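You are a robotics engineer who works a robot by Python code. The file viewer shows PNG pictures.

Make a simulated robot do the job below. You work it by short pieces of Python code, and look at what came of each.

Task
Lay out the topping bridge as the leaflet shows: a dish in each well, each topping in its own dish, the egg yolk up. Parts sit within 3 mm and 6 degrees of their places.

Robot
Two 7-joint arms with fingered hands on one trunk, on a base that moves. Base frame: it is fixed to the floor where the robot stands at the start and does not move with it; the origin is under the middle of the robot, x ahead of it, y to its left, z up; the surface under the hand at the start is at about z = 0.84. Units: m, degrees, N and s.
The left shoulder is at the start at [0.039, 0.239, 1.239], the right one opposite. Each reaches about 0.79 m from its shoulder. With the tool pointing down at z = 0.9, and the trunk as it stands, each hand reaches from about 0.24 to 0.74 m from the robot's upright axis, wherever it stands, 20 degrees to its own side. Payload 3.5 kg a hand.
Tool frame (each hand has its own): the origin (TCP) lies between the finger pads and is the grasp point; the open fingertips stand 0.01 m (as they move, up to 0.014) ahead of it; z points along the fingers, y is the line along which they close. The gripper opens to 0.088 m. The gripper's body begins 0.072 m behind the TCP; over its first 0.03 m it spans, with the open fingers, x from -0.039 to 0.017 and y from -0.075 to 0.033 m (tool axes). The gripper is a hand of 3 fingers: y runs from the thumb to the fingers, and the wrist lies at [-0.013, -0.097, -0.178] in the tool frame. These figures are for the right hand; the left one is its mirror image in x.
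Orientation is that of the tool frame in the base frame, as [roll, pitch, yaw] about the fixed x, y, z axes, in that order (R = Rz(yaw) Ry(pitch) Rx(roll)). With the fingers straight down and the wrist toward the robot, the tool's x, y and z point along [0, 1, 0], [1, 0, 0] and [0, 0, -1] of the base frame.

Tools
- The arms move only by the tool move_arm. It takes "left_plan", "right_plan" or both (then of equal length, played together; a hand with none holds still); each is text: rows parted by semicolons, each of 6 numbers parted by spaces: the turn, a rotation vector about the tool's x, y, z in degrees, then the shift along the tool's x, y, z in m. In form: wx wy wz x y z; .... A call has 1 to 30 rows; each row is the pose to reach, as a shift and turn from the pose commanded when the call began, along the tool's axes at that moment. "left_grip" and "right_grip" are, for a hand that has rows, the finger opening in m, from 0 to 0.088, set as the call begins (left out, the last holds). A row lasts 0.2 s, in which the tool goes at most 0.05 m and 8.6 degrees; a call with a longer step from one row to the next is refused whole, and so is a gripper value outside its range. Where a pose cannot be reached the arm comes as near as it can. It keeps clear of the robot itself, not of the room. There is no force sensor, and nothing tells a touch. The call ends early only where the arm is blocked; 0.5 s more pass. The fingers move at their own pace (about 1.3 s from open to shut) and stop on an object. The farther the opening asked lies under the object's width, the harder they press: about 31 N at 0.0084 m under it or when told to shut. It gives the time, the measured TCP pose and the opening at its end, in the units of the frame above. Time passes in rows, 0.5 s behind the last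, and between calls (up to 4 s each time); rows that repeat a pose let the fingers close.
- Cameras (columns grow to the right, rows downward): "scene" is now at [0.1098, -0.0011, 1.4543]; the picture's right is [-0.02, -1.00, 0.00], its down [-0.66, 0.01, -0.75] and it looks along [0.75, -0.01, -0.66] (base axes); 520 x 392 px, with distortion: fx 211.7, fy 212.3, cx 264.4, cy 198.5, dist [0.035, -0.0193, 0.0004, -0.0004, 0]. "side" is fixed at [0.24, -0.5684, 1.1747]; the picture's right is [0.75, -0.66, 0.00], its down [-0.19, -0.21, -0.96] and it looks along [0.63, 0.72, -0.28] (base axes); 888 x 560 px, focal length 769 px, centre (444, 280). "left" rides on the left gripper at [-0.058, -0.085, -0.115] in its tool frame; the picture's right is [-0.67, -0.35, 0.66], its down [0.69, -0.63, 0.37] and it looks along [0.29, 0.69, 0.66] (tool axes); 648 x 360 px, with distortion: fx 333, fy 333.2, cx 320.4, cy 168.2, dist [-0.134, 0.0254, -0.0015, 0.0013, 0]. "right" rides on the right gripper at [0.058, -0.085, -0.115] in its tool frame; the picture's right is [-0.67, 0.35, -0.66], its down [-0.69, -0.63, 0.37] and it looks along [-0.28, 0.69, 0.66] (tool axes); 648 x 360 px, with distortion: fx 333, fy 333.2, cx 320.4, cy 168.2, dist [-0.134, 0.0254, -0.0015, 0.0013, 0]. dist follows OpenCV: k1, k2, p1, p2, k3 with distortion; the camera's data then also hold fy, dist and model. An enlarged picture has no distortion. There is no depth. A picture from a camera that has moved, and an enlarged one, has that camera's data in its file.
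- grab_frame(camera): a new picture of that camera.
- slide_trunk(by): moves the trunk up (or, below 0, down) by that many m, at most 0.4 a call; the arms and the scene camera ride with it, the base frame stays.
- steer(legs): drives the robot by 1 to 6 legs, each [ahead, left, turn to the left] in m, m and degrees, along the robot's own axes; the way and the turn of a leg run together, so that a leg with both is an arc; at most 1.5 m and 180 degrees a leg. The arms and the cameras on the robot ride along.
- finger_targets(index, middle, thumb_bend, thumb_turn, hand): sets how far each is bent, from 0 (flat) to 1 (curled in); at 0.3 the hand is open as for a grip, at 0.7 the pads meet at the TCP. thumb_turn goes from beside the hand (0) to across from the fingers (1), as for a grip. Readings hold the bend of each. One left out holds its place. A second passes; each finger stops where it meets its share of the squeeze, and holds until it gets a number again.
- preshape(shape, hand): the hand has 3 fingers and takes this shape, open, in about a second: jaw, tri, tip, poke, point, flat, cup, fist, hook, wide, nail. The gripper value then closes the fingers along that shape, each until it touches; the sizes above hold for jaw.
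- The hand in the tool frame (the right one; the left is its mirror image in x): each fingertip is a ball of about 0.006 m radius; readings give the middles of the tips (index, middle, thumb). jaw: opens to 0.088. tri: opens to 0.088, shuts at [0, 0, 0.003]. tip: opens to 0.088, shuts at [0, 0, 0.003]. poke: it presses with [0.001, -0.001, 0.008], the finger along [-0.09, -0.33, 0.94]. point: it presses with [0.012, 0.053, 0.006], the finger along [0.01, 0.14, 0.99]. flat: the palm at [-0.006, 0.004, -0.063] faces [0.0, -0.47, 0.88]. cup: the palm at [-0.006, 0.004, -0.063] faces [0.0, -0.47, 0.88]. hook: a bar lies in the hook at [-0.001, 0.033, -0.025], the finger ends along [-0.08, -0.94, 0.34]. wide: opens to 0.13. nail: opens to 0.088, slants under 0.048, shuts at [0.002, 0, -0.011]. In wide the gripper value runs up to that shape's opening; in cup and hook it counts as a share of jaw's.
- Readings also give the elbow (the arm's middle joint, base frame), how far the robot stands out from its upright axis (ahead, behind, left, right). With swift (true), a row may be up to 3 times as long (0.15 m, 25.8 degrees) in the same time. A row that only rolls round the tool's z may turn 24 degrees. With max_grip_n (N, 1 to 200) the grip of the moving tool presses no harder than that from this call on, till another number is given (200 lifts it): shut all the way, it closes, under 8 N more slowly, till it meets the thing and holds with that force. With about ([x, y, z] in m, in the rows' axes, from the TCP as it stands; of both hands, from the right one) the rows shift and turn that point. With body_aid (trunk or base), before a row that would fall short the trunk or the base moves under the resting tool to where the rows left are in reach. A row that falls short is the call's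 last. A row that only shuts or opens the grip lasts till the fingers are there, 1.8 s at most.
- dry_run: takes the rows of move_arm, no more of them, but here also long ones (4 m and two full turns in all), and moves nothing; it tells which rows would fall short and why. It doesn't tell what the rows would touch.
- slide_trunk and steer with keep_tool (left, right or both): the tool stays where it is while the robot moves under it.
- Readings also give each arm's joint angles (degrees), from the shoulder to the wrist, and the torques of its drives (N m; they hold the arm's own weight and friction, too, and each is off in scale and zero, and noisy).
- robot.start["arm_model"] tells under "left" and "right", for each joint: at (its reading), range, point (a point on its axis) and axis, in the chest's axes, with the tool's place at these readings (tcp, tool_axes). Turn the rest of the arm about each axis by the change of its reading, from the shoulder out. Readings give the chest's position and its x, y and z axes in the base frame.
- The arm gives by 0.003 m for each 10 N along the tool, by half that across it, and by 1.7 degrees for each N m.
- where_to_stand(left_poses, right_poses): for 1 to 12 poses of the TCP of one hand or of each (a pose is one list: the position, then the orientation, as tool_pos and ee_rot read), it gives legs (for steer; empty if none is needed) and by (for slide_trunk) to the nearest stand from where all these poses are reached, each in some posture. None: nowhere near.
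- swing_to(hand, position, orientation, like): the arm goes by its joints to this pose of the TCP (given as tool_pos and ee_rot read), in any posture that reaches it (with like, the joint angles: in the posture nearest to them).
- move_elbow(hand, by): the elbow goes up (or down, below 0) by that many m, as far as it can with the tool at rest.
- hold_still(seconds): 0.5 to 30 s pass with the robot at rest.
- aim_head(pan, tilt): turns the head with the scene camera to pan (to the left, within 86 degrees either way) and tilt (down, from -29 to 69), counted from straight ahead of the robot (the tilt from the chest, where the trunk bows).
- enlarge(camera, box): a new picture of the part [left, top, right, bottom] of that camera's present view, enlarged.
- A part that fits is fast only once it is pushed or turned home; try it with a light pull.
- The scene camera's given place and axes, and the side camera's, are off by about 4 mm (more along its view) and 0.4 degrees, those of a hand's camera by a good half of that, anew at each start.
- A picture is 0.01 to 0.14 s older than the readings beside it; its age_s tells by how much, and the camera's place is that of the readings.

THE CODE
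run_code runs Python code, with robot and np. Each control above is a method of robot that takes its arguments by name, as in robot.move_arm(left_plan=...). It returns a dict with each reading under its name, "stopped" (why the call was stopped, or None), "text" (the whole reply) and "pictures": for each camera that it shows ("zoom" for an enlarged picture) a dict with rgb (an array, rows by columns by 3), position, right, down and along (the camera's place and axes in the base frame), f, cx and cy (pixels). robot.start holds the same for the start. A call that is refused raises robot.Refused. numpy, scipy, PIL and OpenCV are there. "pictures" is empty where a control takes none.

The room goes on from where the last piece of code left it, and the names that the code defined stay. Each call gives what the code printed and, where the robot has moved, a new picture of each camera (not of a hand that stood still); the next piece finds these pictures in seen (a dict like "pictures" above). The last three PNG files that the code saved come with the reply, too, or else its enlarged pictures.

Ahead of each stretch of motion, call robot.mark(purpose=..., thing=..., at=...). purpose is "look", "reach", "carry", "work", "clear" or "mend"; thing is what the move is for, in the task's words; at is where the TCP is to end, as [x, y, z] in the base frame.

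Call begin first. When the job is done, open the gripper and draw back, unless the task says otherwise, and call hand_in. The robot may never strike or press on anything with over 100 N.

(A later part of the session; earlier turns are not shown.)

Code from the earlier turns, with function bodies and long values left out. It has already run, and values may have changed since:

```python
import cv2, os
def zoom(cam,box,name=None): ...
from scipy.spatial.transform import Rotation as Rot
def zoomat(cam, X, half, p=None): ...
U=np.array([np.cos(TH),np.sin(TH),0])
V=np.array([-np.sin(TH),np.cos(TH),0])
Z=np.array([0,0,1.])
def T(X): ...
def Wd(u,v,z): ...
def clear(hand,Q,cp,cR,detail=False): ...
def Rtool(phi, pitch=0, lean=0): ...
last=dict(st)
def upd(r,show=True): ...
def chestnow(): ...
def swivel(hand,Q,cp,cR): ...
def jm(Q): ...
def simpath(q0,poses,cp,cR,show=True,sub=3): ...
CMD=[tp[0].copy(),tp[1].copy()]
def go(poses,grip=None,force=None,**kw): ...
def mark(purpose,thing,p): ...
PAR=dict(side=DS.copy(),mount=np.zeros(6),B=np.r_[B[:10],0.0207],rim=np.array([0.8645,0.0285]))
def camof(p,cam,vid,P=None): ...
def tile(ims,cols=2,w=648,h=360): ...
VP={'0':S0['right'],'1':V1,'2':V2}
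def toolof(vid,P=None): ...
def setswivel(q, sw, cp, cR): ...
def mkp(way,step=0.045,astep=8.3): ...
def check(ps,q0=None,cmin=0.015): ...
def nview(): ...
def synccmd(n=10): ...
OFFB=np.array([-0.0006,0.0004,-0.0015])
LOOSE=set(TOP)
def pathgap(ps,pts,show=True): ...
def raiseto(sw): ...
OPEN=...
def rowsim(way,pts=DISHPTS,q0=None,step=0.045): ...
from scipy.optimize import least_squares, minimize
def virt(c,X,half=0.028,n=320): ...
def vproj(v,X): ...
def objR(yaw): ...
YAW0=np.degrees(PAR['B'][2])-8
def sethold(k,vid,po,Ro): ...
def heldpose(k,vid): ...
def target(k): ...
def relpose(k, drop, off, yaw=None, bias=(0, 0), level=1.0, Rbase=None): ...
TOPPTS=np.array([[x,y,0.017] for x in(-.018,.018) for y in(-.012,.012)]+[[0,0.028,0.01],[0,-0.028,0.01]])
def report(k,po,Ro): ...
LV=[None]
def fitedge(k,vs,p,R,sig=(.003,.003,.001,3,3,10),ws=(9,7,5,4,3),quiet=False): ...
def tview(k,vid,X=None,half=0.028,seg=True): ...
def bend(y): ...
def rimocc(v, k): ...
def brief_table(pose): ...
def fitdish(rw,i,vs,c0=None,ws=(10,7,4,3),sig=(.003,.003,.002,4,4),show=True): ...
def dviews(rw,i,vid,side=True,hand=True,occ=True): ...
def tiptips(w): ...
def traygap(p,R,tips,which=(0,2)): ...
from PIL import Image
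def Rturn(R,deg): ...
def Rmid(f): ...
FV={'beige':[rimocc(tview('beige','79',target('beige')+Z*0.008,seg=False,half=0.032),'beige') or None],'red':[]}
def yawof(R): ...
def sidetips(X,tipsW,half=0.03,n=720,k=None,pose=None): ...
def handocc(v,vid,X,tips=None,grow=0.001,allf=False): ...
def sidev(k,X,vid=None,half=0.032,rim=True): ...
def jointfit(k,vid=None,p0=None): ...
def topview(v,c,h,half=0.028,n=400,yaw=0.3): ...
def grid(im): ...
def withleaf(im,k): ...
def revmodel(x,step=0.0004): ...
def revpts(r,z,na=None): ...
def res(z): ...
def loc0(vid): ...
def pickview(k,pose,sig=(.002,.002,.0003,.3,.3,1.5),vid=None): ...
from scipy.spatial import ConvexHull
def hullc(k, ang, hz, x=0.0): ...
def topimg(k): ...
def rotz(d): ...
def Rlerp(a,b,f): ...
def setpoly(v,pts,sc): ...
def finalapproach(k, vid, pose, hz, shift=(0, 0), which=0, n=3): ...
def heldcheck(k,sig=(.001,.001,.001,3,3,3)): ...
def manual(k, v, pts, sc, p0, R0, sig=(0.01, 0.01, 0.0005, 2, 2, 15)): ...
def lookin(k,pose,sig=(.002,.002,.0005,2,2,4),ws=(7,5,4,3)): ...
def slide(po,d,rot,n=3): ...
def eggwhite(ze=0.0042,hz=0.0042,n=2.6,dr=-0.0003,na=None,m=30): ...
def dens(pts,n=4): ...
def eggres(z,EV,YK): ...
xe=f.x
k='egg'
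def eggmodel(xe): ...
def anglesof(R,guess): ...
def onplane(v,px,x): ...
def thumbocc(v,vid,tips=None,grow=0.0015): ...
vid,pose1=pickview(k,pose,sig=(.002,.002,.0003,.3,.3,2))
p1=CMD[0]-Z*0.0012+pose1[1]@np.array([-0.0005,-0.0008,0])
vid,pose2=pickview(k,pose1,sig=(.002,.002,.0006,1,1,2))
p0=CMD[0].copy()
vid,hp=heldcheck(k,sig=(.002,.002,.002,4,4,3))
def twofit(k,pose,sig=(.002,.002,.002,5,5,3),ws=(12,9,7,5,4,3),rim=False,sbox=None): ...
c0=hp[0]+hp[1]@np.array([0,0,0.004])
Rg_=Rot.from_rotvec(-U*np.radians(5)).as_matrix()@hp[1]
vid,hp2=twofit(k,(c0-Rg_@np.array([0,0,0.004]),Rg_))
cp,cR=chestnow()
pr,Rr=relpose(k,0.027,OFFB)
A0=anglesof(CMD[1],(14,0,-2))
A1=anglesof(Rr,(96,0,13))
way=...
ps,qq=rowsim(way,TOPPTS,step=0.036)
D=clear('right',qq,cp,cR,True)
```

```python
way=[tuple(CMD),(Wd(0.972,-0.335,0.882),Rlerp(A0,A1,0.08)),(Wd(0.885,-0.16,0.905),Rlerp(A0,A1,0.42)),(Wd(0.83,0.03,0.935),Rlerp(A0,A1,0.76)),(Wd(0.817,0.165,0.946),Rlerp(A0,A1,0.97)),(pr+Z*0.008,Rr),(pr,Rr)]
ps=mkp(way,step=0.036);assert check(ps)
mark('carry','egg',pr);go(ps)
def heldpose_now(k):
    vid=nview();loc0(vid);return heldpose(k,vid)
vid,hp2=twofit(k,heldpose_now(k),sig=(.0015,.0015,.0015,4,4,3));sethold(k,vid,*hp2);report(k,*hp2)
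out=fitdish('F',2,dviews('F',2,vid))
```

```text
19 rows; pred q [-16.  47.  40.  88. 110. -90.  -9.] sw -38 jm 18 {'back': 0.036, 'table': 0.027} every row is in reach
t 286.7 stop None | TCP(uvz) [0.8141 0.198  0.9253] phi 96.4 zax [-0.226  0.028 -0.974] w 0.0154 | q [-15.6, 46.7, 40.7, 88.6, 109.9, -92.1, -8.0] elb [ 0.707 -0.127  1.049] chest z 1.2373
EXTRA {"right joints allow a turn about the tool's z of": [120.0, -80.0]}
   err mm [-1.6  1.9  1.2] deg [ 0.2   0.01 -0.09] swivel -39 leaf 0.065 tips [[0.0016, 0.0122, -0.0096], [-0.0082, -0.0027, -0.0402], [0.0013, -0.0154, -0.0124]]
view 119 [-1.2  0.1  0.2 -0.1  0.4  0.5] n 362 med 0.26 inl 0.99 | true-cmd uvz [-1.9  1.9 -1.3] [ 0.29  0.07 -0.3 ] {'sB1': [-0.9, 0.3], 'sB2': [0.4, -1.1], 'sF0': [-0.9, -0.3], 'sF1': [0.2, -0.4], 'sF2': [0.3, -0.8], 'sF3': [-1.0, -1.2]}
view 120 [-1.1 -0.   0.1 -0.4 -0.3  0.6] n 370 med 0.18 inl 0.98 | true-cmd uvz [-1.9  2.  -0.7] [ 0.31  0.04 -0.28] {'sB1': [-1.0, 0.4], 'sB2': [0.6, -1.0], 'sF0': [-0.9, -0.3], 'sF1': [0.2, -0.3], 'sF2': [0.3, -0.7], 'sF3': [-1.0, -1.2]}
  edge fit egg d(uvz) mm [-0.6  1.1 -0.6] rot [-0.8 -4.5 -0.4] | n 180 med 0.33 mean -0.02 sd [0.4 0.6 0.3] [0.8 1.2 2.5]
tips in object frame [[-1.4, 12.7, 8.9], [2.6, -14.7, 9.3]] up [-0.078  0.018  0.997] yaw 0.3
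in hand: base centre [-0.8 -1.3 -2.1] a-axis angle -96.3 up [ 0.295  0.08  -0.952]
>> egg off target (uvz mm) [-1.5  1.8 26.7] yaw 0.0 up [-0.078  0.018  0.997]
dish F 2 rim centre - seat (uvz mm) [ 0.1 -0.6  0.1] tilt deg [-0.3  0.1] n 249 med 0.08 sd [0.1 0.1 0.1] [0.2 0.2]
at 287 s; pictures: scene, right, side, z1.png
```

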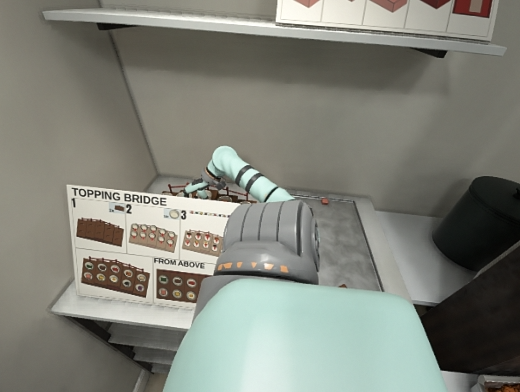

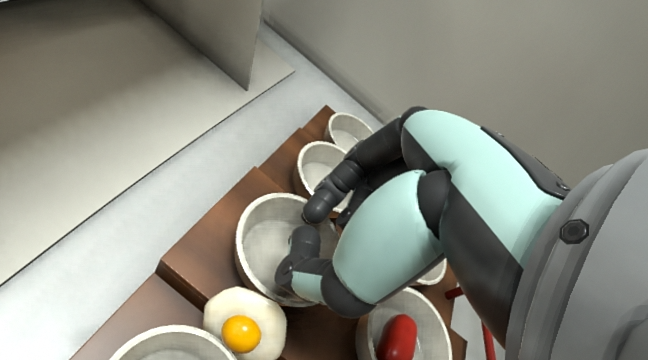

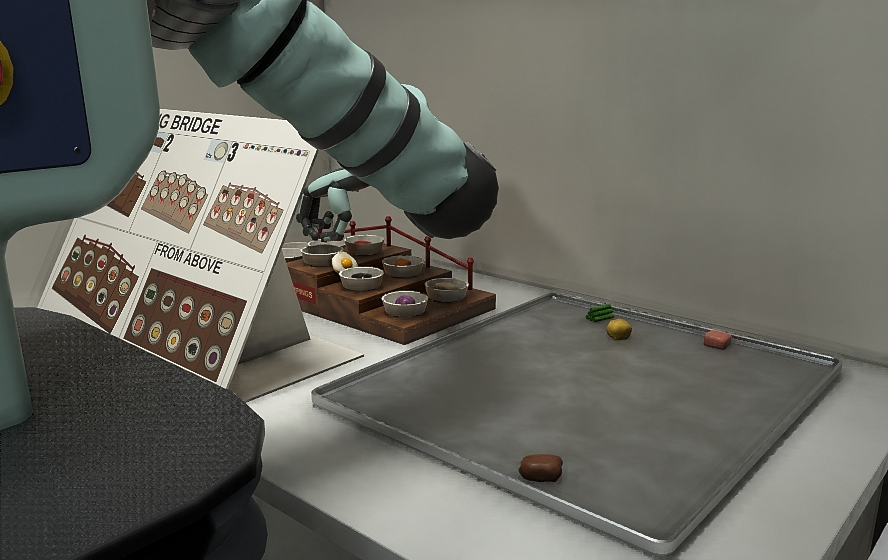

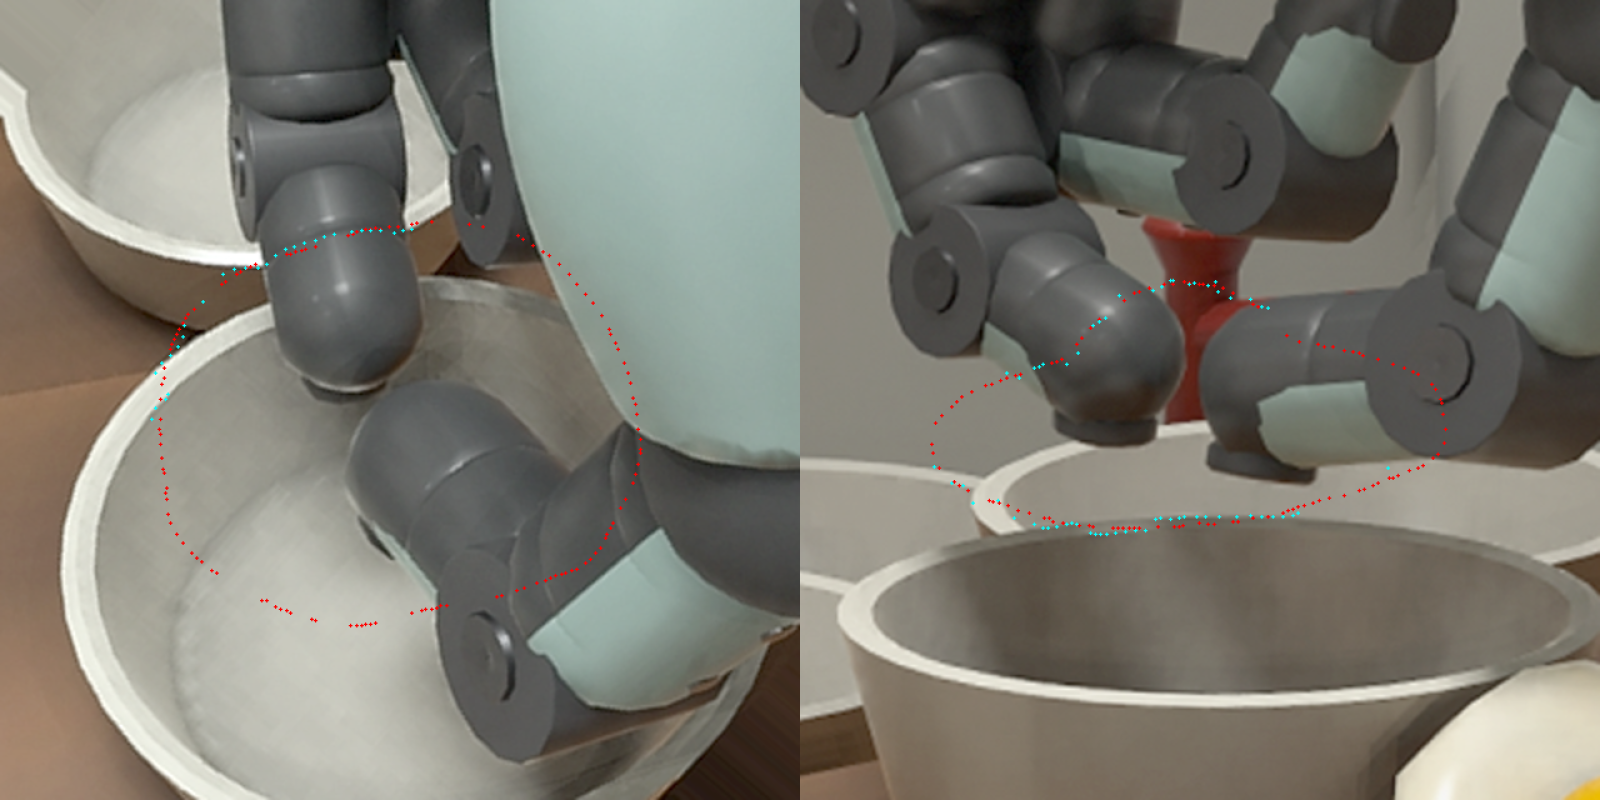

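```python
X=Wd(0.815,0.155,0.905)
a=virt(camof(zoomat('side',X,0.07),'side',None),X,0.06,900);r=robot.grab_frame(camera='right')['pictures']['right']
z=zoom('right',[120,200,360,360])
tile([np.clip(255*(a['rgb']/255.)**0.7,0,255).astype(np.uint8),cv2.copyMakeBorder(cv2.resize(z['rgb'],(900,600)),150,150,0,0,0)],2,900,900).save('z1.png')
print(PAR['B'])
```

```text
[0.76703262 0.10831783 0.14476767 0.83822551 0.0778988  0.17982835 0.02181935 0.01801483 0.04286468 0.12086975 0.021096  ]
at 287 s; pictures: z1.png
```

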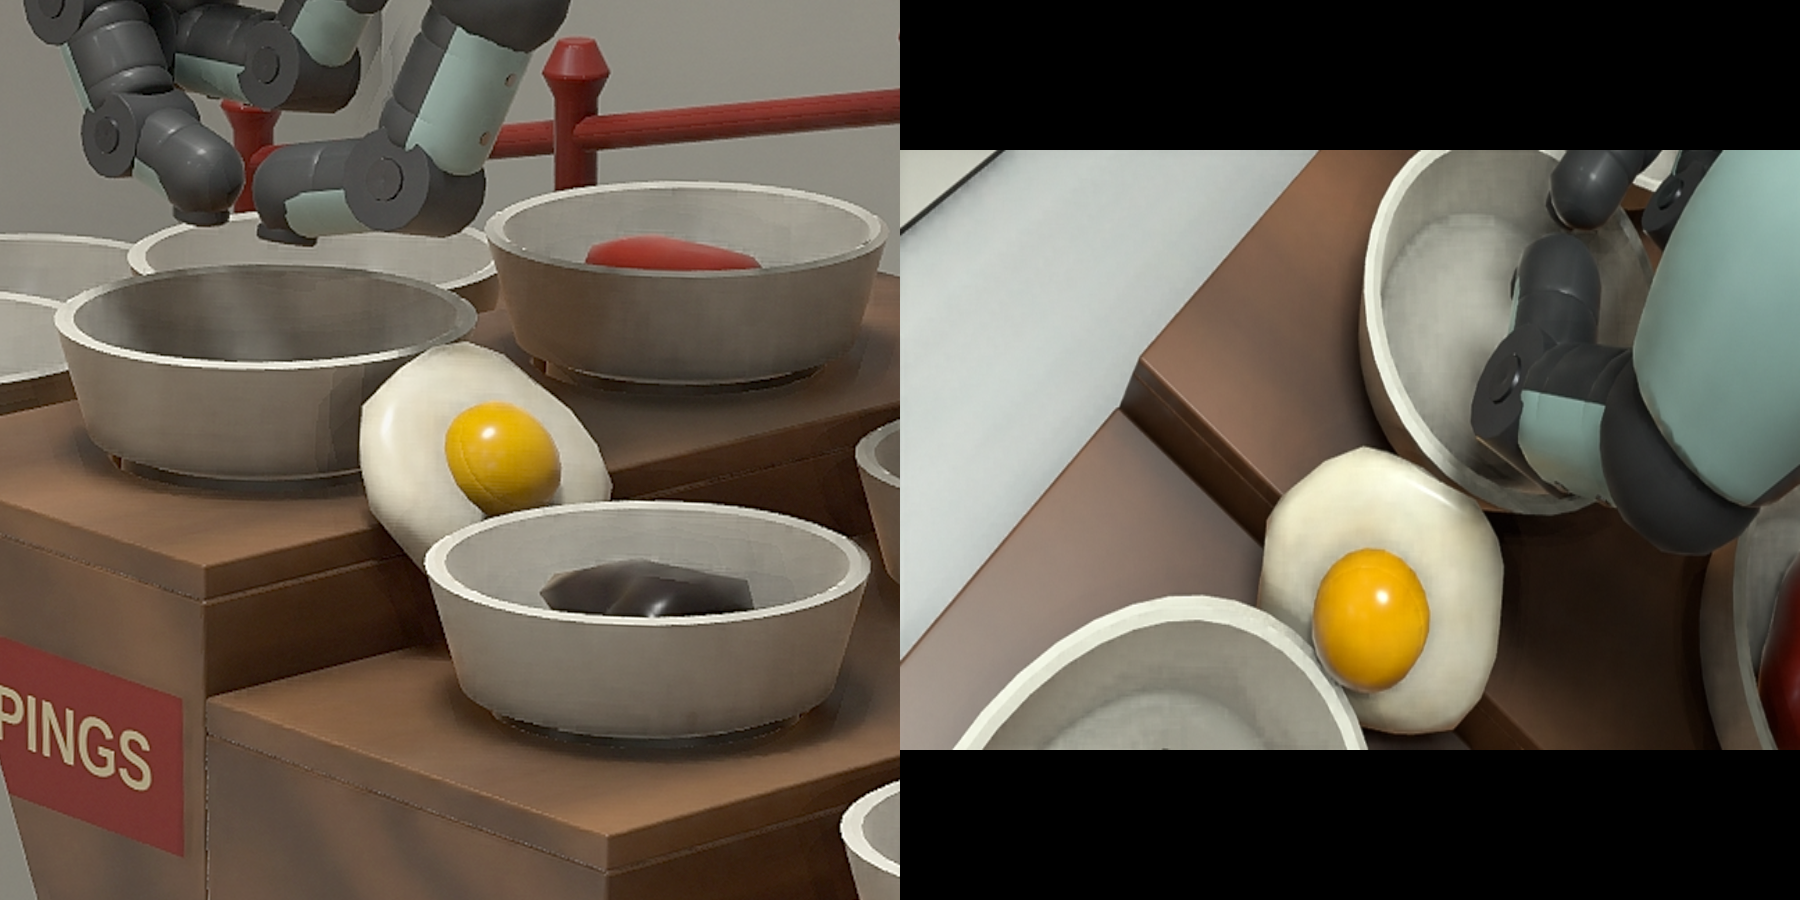

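```python
vid=nview();ob=loc0(vid)
out=fitdish('F',3,dviews('F',3,vid,hand=False));out2=fitdish('F',2,dviews('F',2,vid))
X=Wd(0.815,0.152,0.902)
vh=virt(camof(zoomat('right',X,0.036,VP[vid]),'right',vid),X,0.03);vh['X']=X
vs=sidev(k,X,None,half=0.03,rim=False)
tile([np.clip(255*(v['rgb']/255.)**0.8,0,255).astype(np.uint8) for v in(vh,vs)],2,960,960).save('z1.png')
print(T(VP[vid]['position']))
```

```text
view 121 [-1.  -0.1  0.1 -0.5 -0.5  0.5] n 368 med 0.18 inl 0.99 | true-cmd uvz [-1.8  2.  -0.6] [ 0.32  0.05 -0.28] {'sB1': [-1.0, 0.4], 'sB2': [0.6, -0.9], 'sF0': [-0.9, -0.3], 'sF1': [0.2, -0.3], 'sF2': [0.3, -0.6], 'sF3': [-1.0, -1.1]}
dish F 3 rim centre - seat (uvz mm) [-1.5 -1.2  0.2] tilt deg [-0. -0.] n 180 med 0.07 sd [1.1 1.6 0.6] [0.2 0.2]
dish F 2 rim centre - seat (uvz mm) [ 0.2 -0.6  0.1] tilt deg [-0.3  0.1] n 250 med 0.07 sd [0.1 0.1 0.1] [0.2 0.2]
[0.79417257 0.10378255 1.0442    ]
at 287 s; pictures: z1.png
```

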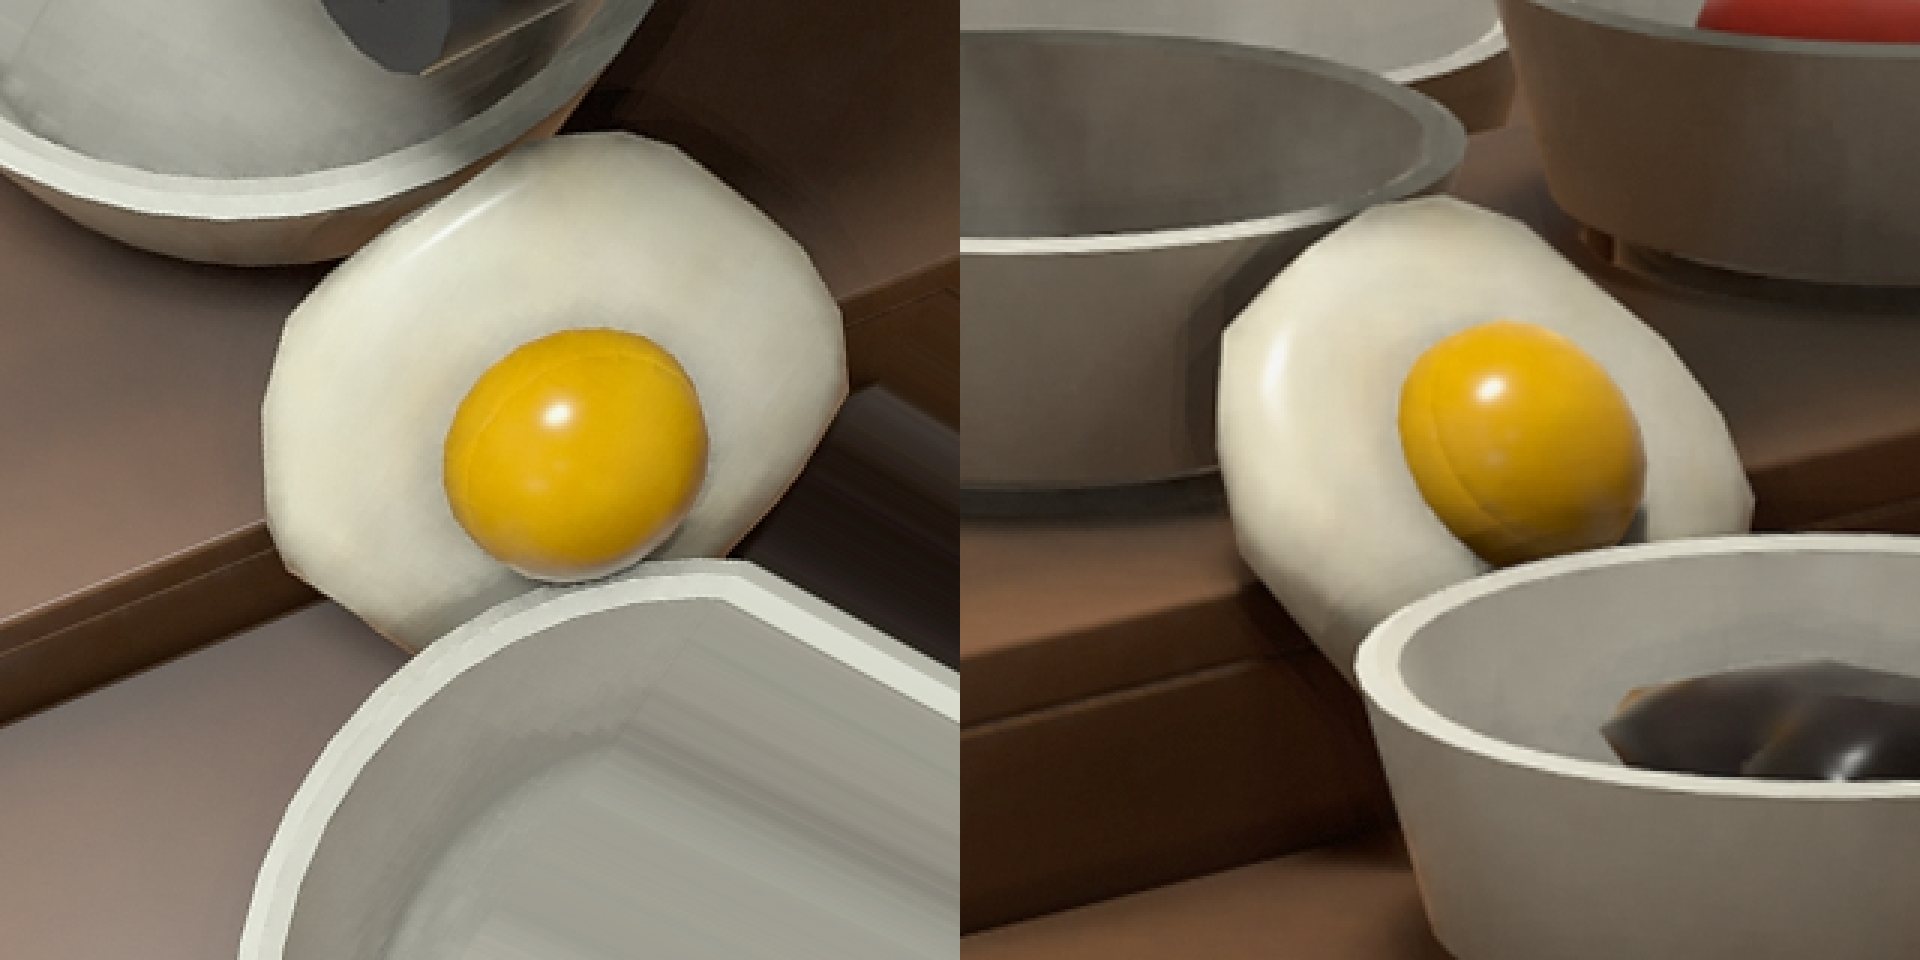

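```python
PAR['sF2']=out2[0][:2].copy()
WH=eggwhite(xe[3]*1e-3,xe[4]*1e-3,xe[5],xe[6]*1e-3,na=90,m=25)
prf=np.array([(8.62,0),(8.0,3.0),(6.2,4.8),(4,6.4),(2,7.1),(0.1,7.3)])*1e-3;YO=revpts(prf[:,0],prf[:,1]+xe[7]*1e-3,na=48)
def hulldist(Q,E):
    h=ConvexHull(Q);return (E@h.equations[:,:2].T+h.equations[:,2]).max(1)
def eggpose(obs,c0,R0,sig=(.01,.01,.01,30,30,30)):
    sig=np.r_[sig[:3],np.radians(sig[3:])];cc=np.array([0,0,0.004])
    def pose(z):
        x=(z-10)*sig;Rn=Rot.from_rotvec(x[3:]).as_matrix()@R0;return c0+R0@cc+x[:3]-Rn@cc,Rn
    def res(z):
        p_,R_=pose(z);r=[]
        for v,Ew,Ey in obs:
            s=np.linalg.norm(v['X']-v['position'])/v['f']/0.0003
            if len(Ew): r.append(hulldist(vproj(v,p_+WH@R_.T),Ew)*s)
            if len(Ey): r.append(hulldist(vproj(v,p_+YO@R_.T),Ey)*s*1.5)
        return np.r_[np.concatenate(r),z-10]
    f=least_squares(res,np.full(6,10.),diff_step=0.0005,loss='soft_l1',max_nfev=30);return f.cost,pose(f.x)
S3=lambda P,s=3,o=0:(np.array(P,float).reshape(-1,2)-[o,0]+.5)/s-.5
obs=[(vh,S3([(262,430),(268,380),(287,318),(330,277),(400,222),(470,178),(520,146),(560,133),(620,132),(675,146),(745,197),(797,244),(843,315),(848,392),(812,450),(770,505),(410,650),(350,612),(287,571),(267,522)]),
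      S3([(444,460),(460,400),(497,357),(545,334),(600,327),(650,341),(688,382),(708,440),(700,490),(668,540),(620,572),(575,582),(525,575),(480,547),(452,505)])),
     (vs,S3([(264,333),(300,295),(350,248),(400,212),(450,197),(490,196),(560,221),(620,268),(708,340),(762,410),(794,495),(792,530),(395,680),(330,612),(280,555),(262,490),(258,420)]),
      S3([(438,415),(447,370),(480,342),(530,323),(580,327),(625,355),(665,400),(685,455),(680,505),(660,540),(535,568),(490,525),(458,475)]))]
res_=[]
for y in range(0,360,30):
    R0=Rot.from_rotvec(U*np.radians(48)).as_matrix()@objR(y);c,(pe,Re)=eggpose(obs,Wd(0.817,0.156,0.898),R0)
    n=Re[:,2];Rl=Rot.align_vectors([Z],[n])[0].as_matrix()@Re;res_.append((c,pe,Re));print(y,round(c,1),T(pe+Re[:,2]*0.004).round(4),T(n).round(3),'level yaw %.0f'%yawof(Rl))
c,pe,Re=min(res_,key=lambda t:t[0])
ims=[]
for v in(vh,vs):
    o=cv2.resize(np.clip(255*(v['rgb']/255.)**0.8,0,255).astype(np.uint8),None,fx=2.5,fy=2.5,interpolation=cv2.INTER_CUBIC)
    for M in(WH,YO):
        Q=(vproj(v,pe+M@Re.T)+.5)*2.5-.5;cv2.polylines(o,[np.round(Q[ConvexHull(Q).vertices]).astype(np.int32)],True,(255,0,0),1)
    ims.append(o)
tile(ims,2,800,800).save('z1.png')
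```

```text
0 52.8 [0.8211 0.1547 0.9001] [-0.026 -0.804  0.594] level yaw 20
30 48.8 [0.8211 0.1548 0.9002] [-0.018 -0.808  0.589] level yaw 39
60 49.0 [0.8211 0.1548 0.9002] [-0.018 -0.808  0.589] level yaw 39
90 44.9 [0.8212 0.1547 0.9003] [-0.028 -0.805  0.592] level yaw 115
120 43.4 [0.8212 0.1547 0.9002] [-0.026 -0.802  0.597] level yaw 122
150 43.7 [0.8212 0.1547 0.9002] [-0.025 -0.8    0.599] level yaw 124
180 50.1 [0.8212 0.1548 0.9004] [-0.025 -0.813  0.582] level yaw -156
210 45.4 [0.8212 0.1547 0.9004] [-0.028 -0.808  0.589] level yaw -138
240 45.5 [0.8212 0.1547 0.9004] [-0.028 -0.808  0.589] level yaw -138
270 25.7 [0.821  0.1548 0.9003] [-0.013 -0.813  0.583] level yaw -63
300 25.3 [0.821  0.1548 0.9003] [-0.013 -0.812  0.583] level yaw -63
330 25.8 [0.821  0.1548 0.9003] [-0.013 -0.812  0.583] level yaw -63
at 287 s; pictures: z1.png
```

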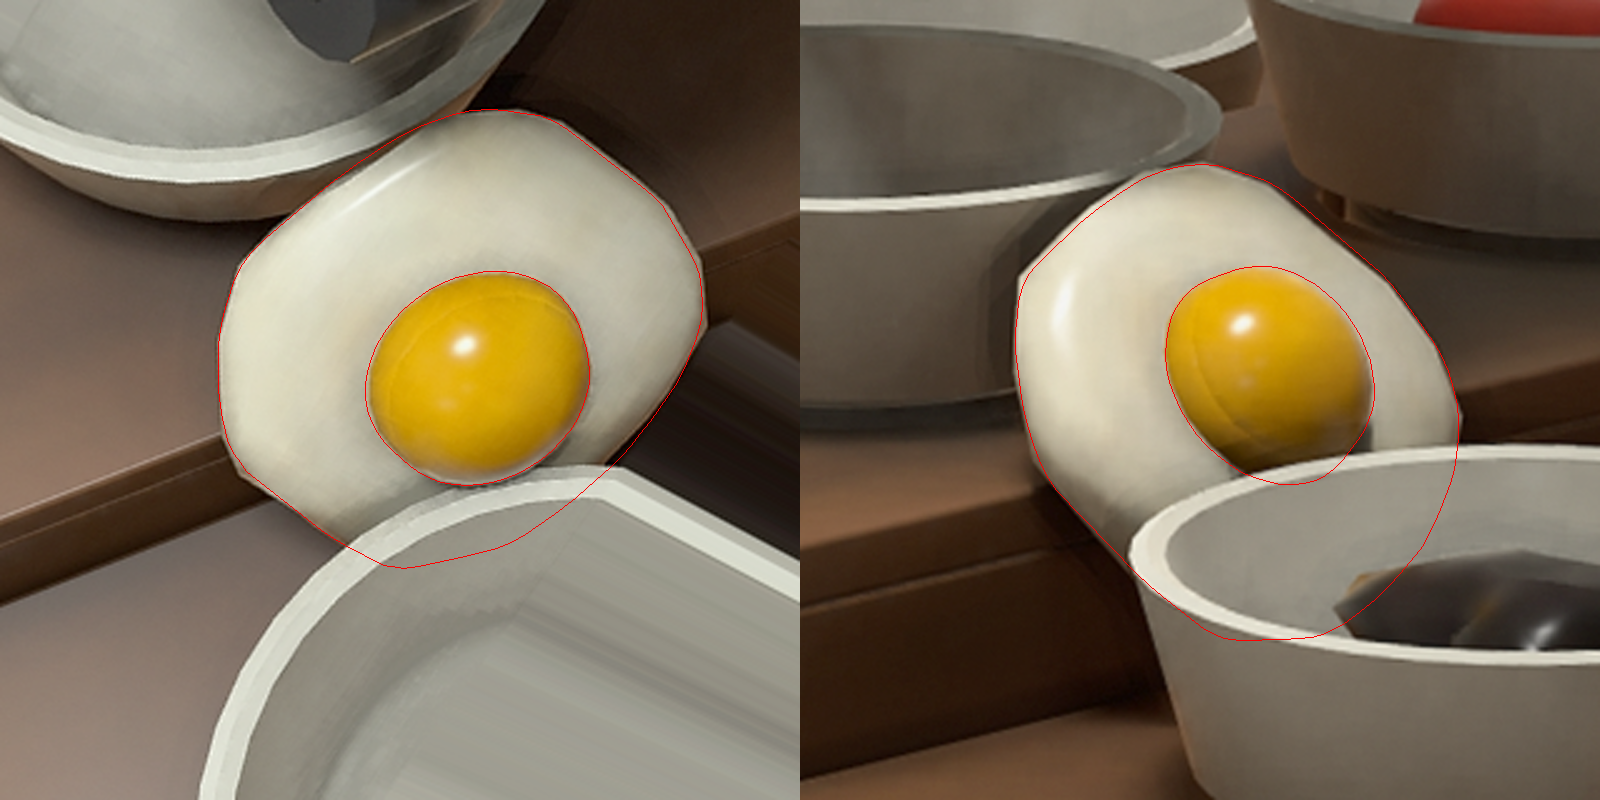

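```python
LOOSE.discard('egg');cp,cR=chestnow();EP=(pe.copy(),Re.copy());ne=Re[:,2];ce=pe+ne*0.004
eh=np.cross(ne,Z);eh/=np.linalg.norm(eh);eh*=np.sign(eh@U);es=np.cross(ne,eh);es*=np.sign(es[2]);print(T(eh),T(es))
def eggpick(phi,lean,s=0.003,t=0.0):
    R=Rtool(phi+np.degrees(np.arctan2(eh@V,eh@U)),0,lean);return ce+es*s+ne*t-R@np.array([0,-0.0003,0.003]),R
for phi,leans in((0,(30,40,48,54,60)),(180,(-54,-40,-27,-15))):
    for lean in leans:
        p,R=eggpick(phi,lean);hp=(R.T@(pe-p),R.T@Re);print(phi,lean,'pick',brief_table((p,R)))
        Rp=objR(YAW0)@hp[1].T;pp_=target(k)+Z*0.021-Rp@hp[0];print('     place',np.round(anglesof(Rp,(phi+63,0,0))),brief_table((pp_,Rp)))
```

```text
[ 0.99987123 -0.0160477  -0.        ] [0.0093535  0.58278094 0.81257546]
0 30 pick -45:l1 j22 -35:l1 j22 -26:l1 j22 -16:l1 j22 -10:l1 j23 2:l1 j21 22:l1 j4 49:l1 j7 q4=121
     place [ 62.  -0. -24.] -47:l-28 j25 -32:l-28 j25 -24:l-28 j25 -15:l-28 j26 -6:l-28 j26 6:l-28 j26 14:l-28 j26 23:l-28 j26 34:l-28 j26 44:l-28 j23 q4=117
0 40 pick -42:l10 j22 -37:l11 j23 -21:l11 j23 -11:l11 j23 -3:l11 j21 2:l11 j18 16:l11 j3 36:l11 j4 50:l11 j13 q4=120
     place [ 62.  -0. -14.] -43:l-3 j27 -35:l-3 j27 -24:l-3 j27 -15:l-3 j27 -3:l-3 j28 2:l-3 j28 16:l-3 j26 26:l-3 j22 36:l-3 j14 40:l-3 j9 q4=117
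0 48 pick -44:l18 j24 -34:l20 j24 -25:l20 j25 -1:l20 j16 8:l20 j4 27:l20 j4 37:l20 j13 44:l20 j14 q4=118
     place [62. -0. -6.] -46:l14 j29 -34:l17 j29 -22:l19 j30 -13:l19 j30 -5:l19 j30 5:l19 j27 14:l19 j22 24:l19 j17 36:l19 j5 q4=115
0 54 pick -47:l16 j26 -35:l22 j26 -26:l22 j26 -1:l22 j9 3:l22 j3 23:l22 j7 35:l22 j15 43:l22 j16 q4=116
     place [62. -0. -0.] -48:l22 j31 -36:l26 j32 -24:l31 j32 -14:l34 j32 -5:l34 j30 5:l34 j25 15:l34 j19 20:l34 j17 30:l34 j9 q4=113
0 60 pick -47:l17 j28 -34:l18 j29 -23:l18 j25 -5:l18 j6 14:l18 j6 23:l18 j16 37:l18 j17 44:l18 j19 q4=116
     place [62.  0.  6.] -41:l34 j34 -34:l37 j34 -24:l41 j35 -14:l41 j33 -4:l41 j28 3:l41 j24 17:l41 j17 34:l41 j4 q4=110
180 -54 pick -46:l77 j23 -33:l87 j19 -24:l87 j15 -16:l87 j11 -6:l87 j5 q4=76
     place [242.   0.   0.] -4:l8 j6 4:l25 j11 15:l42 j11 24:l58 j9 34:l76 j6 43:l89 j3 q4=65
180 -40 pick -44:l68 j27 -35:l78 j25 -27:l85 j22 -18:l88 j19 -4:l88 j11 4:l88 j5 47:l88 j3 q4=77
     place [242.   0.  14.] -1:l11 j4 5:l22 j14 14:l40 j16 23:l56 j16 35:l66 j13 42:l66 j11 q4=70
180 -27 pick -45:l49 j27 -32:l63 j26 -24:l70 j24 -15:l77 j20 -5:l83 j16 4:l89 j10 15:l89 j3 q4=76
     place [242.   0.  27.] 6:l18 j5 15:l34 j17 23:l37 j18 35:l37 j17 42:l37 j16 q4=71
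180 -15 pick -45:l29 j20 -35:l39 j25 -22:l50 j23 -15:l56 j21 -4:l66 j16 10:l78 j8 12:l79 j7 19:l84 j3 q4=73
     place [242.   0.  39.] 14:l22 j7 25:l19 j18 34:l17 j18 44:l14 j17 q4=69
at 287 s; pictures: none, as the robot has not moved
```

```python
pg,Rg=eggpick(0,52);A0=anglesof(CMD[1],(96,3,13));A1=anglesof(Rg,(0,0,52));pre=pg-Rg[:,2]*0.04-OFFB
print(T(pg),T(pre),A1)
for mids in([(60,1,38),(25,0,50)],[(65,2,30),(30,0,45)]):
    way=[tuple(CMD),(CMD[0]+Z*0.014-V*0.004,Rlerp(A0,mids[0],0.2)),(Wd(0.825,0.165,0.95),Rtool(*mids[0])),(Wd(0.826,0.13,0.94),Rtool(*mids[1])),(pre,Rg)]
    ps,qq=rowsim(way,OPEN);print(jm(qq).round(0),swivel('right',qq,cp,cR).round(0));D=clear('right',qq,cp,cR,True);print({a:float(b.min().round(3)) for a,b in D.items()})
    q2=simpath(qq[-1],mkp([(pre,Rg),(pg,Rg)]),cp,cR,show=False);print({a:float(b.min().round(3)) for a,b in clear('right',q2,cp,cR,True).items()})
```

```text
[0.82130377 0.15419075 0.90459266] [0.82133643 0.12219477 0.93071912] (np.float64(-0.9195048069166959), np.float64(-4.774145862201781e-09), np.float64(52.00000019631319))
15 rows q [-20.  -1.  58. 124.  48. -60.  69.] sw -66 leaf [69, 75, 83, 90, 94, 95, 90, 83, 77, 72, 66, 58, 42, 27, 18] {} gap 0.014
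[49. 48. 46. 44. 43. 41. 39. 38. 37. 36. 32. 28. 24. 21. 20.] [-39. -38. -38. -39. -39. -39. -40. -41. -42. -44. -46. -51. -57. -62. -66.]
{'leaf': 0.018, 'back': 0.139, 'left': 0.221, 'shelf': 0.229, 'table': 0.054, 'rtable': 0.224, 'pillar': 0.308}
{'leaf': -0.007, 'back': 0.191, 'left': 0.321, 'shelf': 0.322, 'table': 0.045, 'rtable': 0.258, 'pillar': 0.374}
14 rows q [-19.  -2.  59. 124.  48. -61.  68.] sw -66 leaf [70, 79, 85, 87, 85, 81, 77, 73, 69, 63, 56, 41, 26, 18] {} gap 0.017
[49. 47. 45. 42. 40. 39. 37. 36. 35. 31. 27. 23. 21. 20.] [-39. -38. -38. -38. -38. -39. -40. -42. -43. -46. -51. -57. -63. -66.]
{'leaf': 0.018, 'back': 0.144, 'left': 0.222, 'shelf': 0.227, 'table': 0.053, 'rtable': 0.226, 'pillar': 0.308}
{'leaf': -0.007, 'back': 0.191, 'left': 0.321, 'shelf': 0.322, 'table': 0.045, 'rtable': 0.26, 'pillar': 0.376}
at 287 s; pictures: none, as the robot has not moved
```

```python
mids=[(65,2,30),(30,0,45)]
way=[tuple(CMD),(CMD[0]+Z*0.014-V*0.004,Rlerp(A0,mids[0],0.2)),(Wd(0.825,0.165,0.95),Rtool(*mids[0])),(Wd(0.826,0.13,0.94),Rtool(*mids[1])),(pre,Rg)]
hp=(Rg.T@(pe-pg),Rg.T@Re);Rp=objR(YAW0)@hp[1].T;pp_=target(k)+Z*0.021-Rp@hp[0];A2=anglesof(Rp,(62,0,0))
for sw in(-20,-10,0,10):
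    q1,z1=setswivel(np.array(last['right_joint angles']),sw,cp,cR)
    ps=mkp(way);qq=simpath(q1,ps,cp,cR,show=False);q2=simpath(qq[-1],mkp([(pre,Rg),(pg,Rg)]),cp,cR,show=False)
    w3=[(pg,Rg),(pg+es*0.004+ne*0.006+Z*0.01,Rlerp(A1,A2,0.06)),(Wd(0.822,0.168,0.942),Rlerp(A1,A2,0.5)),(pp_+Z*0.008,Rp),(pp_,Rp)];q3=simpath(q2[-1],mkp(w3),cp,cR,show=False)
    for q in(qq,q2,q3): print(sw,swivel('right',q,cp,cR).round(0)[[0,-1]],(clear('right',q,cp,cR,True)['leaf']*1e3).round(0).astype(int).tolist(),jm(q).min().round(0),q[-1].round(0))
```

```text
-20 [-19. -50.] [90, 88, 87, 87, 85, 81, 77, 73, 69, 63, 56, 41, 26, 18] 20.0 [-31.   8.  47. 124.  40. -52.  84.]
-20 [-54. -57.] [20, 11] 23.0 [-25.   7.  45. 119.  34. -50.  82.]
-20 [-52. -18.] [21, 22, 23, 27, 31, 35, 34, 33, 30, 28, 28, 30] 23.0 [-29.  56.  28. 112.  64. -72.  47.]
-10 [ -9. -43.] [93, 88, 87, 87, 85, 81, 77, 73, 69, 63, 56, 41, 26, 18] 9.0 [-35.  12.  42. 124.  35. -48.  92.]
-10 [-47. -50.] [20, 15] 23.0 [-29.  11.  40. 118.  30. -47.  90.]
-10 [-45.  -7.] [21, 22, 23, 27, 33, 39, 36, 33, 30, 28, 28, 30] 23.0 [-35.  64.  24. 112.  63. -63.  53.]
0 [ 1. 21.] [93, 88, 87, 87, 85, 81, 77, 73, 68, 54, 49, 39, 26, 18] 2.0 [-61.  61.  15. 122. 144.  49. -21.]
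0 [19. 17.] [20, 23] 11.0 [-50.  62.   8. 117. 144.  52. -23.]
0 [22. 30.] [21, 22, 22, 17, 4, 4, -2, -12, -23, -25, -19, -8] 2.0 [-64.  98.  33. 117. 162.  38. -92.]
10 [11. 19.] [93, 88, 87, 87, 85, 81, 77, 73, 67, 59, 52, 41, 26, 18] 2.0 [-60.  60.  16. 122. 145.  48. -23.]
10 [17. 15.] [20, 23] 12.0 [-50.  61.   9. 117. 145.  51. -25.]
10 [20. 30.] [21, 22, 22, 17, 4, 4, -2, -12, -23, -25, -19, -8] 2.0 [-64.  98.  33. 117. 162.  38. -92.]
at 287 s; pictures: none, as the robot has not moved
```

```python
mark('mend','egg',pre)
raiseto(-12);synccmd();cp,cR=chestnow()
way[0]=tuple(CMD);ps,qq=rowsim(way,OPEN);assert check(ps) and qq[:,5].max()<-25
go(ps)
vid=nview();loc0(vid)
```

```text
want [-28.  62.  28.  88. 121. -67. -18.] 0.076
t 288.2 stop None | TCP(uvz) [0.8141 0.1978 0.9255] phi 96.5 zax [-0.226  0.028 -0.974] w 0.0 | q [-27.8, 61.7, 28.7, 88.3, 120.2, -68.5, -17.2] elb [ 0.746 -0.155  1.124] chest z 1.2365
{} swivel -13
sync: dpos [-0.6  0.  -0.8] drot [0.02 0.04 0.  ] rms 0.00046
14 rows q [-34.  11.  44. 124.  37. -50.  89.] sw -45 leaf [92, 88, 87, 87, 85, 81, 76, 73, 69, 63, 56, 41, 26, 18] {} gap 0.017
14 rows; pred q [-34.  11.  44. 124.  37. -50.  89.] sw -45 jm 14 {'leaf': 0.018} every row is in reach
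t 291.6 stop None | TCP(uvz) [0.8207 0.1213 0.9325] phi -1.0 zax [ 0.013  0.786 -0.618] w 0.0 | q [-35.2, 12.1, 42.6, 123.9, 35.6, -48.7, 92.0] elb [ 0.545 -0.244  1.002] chest z 1.2381
EXTRA {"right joints allow a turn about the tool's z of": [70.0, -310.0]}
   err mm [-0.7 -0.9  1.8] deg [-0.02 -0.2   0.17] swivel -43 leaf 0.018 tips [[0.0027, 0.0037, -0.0102], [-0.007, -0.002, -0.0474], [0.0021, -0.0054, -0.0119]]
view 122 [ 0.5 -0.3 -0.9 -0.5 -0.7 -1.4] n 865 med 0.23 inl 0.98 | true-cmd uvz [-0.4  1.  -0.3] [-0.02 -0.09  0.21] {'sB0': [0.6, -0.2], 'sB1': [-0.9, 0.4], 'sB2': [0.6, -1.0], 'sF0': [-0.8, -0.3], 'sF1': [0.3, -0.3], 'sF2': [0.4, -0.6], 'sF3': [-0.8, -1.0], 'sF4': [-0.5, -0.4]}
at 292 s; pictures: scene, right, side, 1660_zoom.png, 1661_zoom.png, 1662_zoom.png
```

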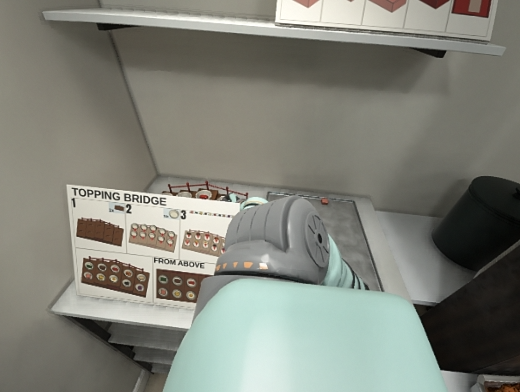

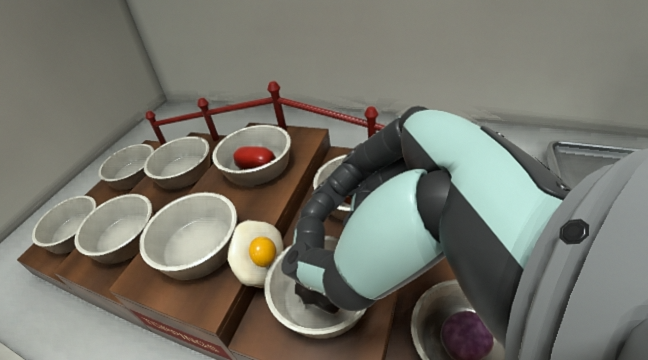

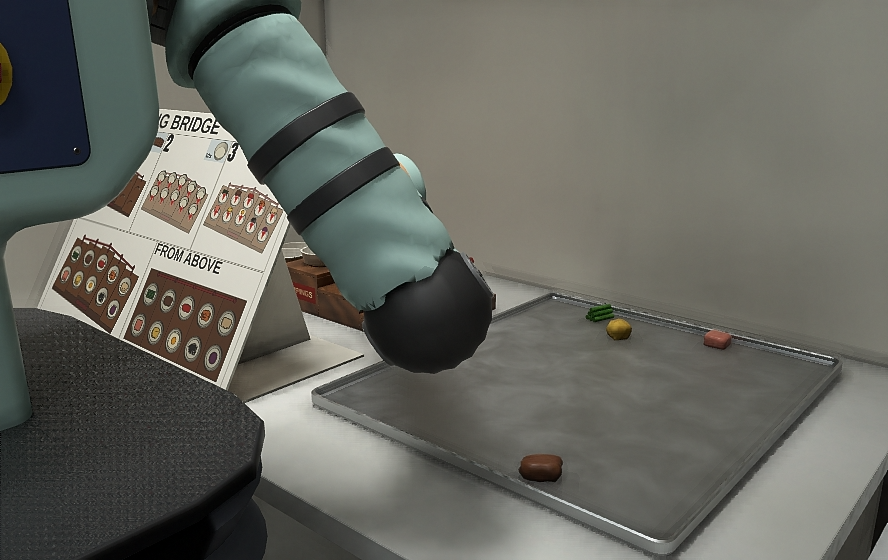

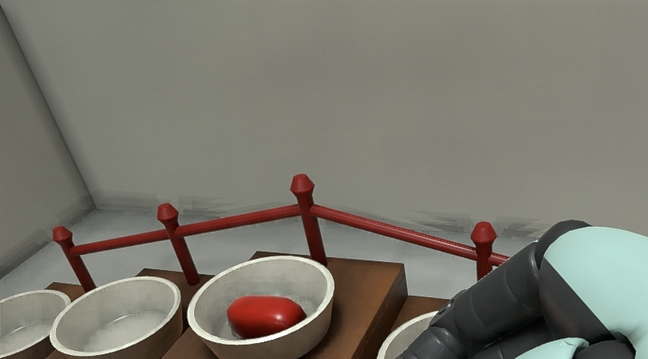

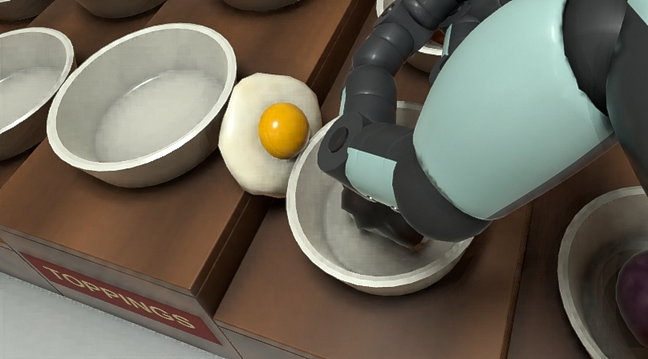

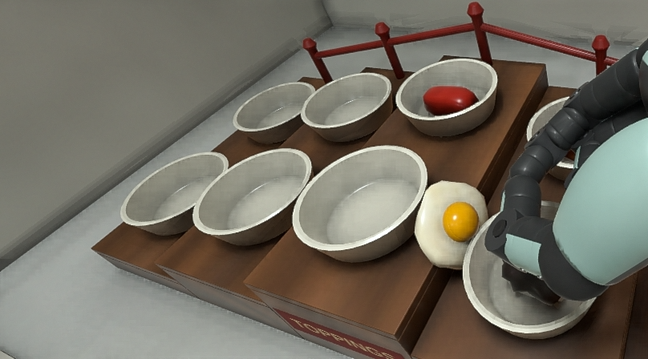

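```python
vr=tview('red',vid,target('red')+Z*0.008,seg=False,half=0.032);rimocc(vr,'red');FV['red'].append(vr)
vh2=virt(camof(zoomat('right',X,0.036,VP[vid]),'right',vid),X,0.03);vh2['X']=X
r=robot.preshape(shape='tip',hand='right');upd(r)
def eggdraw(v,pe,Re,sc=3):
    o=cv2.resize(np.clip(255*(v['rgb']/255.)**0.8,0,255).astype(np.uint8),None,fx=sc,fy=sc,interpolation=cv2.INTER_CUBIC)
    for M in(WH,YO):
        Q=(vproj(v,pe+M@Re.T)+.5)*sc-.5;Q=Q[ConvexHull(Q).vertices]
        for a,b in zip(Q,np.roll(Q,-1,0)):
            for f in np.arange(0,1,8/max(8,np.linalg.norm(b-a))): cv2.circle(o,tuple(np.round(a+(b-a)*f).astype(int)),1,(255,0,0),-1)
    return o
Image.fromarray(eggdraw(vh2,pe,Re)).save('z1.png')
```

```text
t 292.5 stop None | TCP(uvz) [0.8206 0.1231 0.931 ] phi -1.0 zax [ 0.013  0.786 -0.618] w 0.078 | q [-35.2, 12.1, 42.5, 123.9, 35.5, -48.7, 91.9] elb [ 0.547 -0.246  0.998] chest z 1.2381
at 293 s; pictures: scene, right, side, z1.png
```

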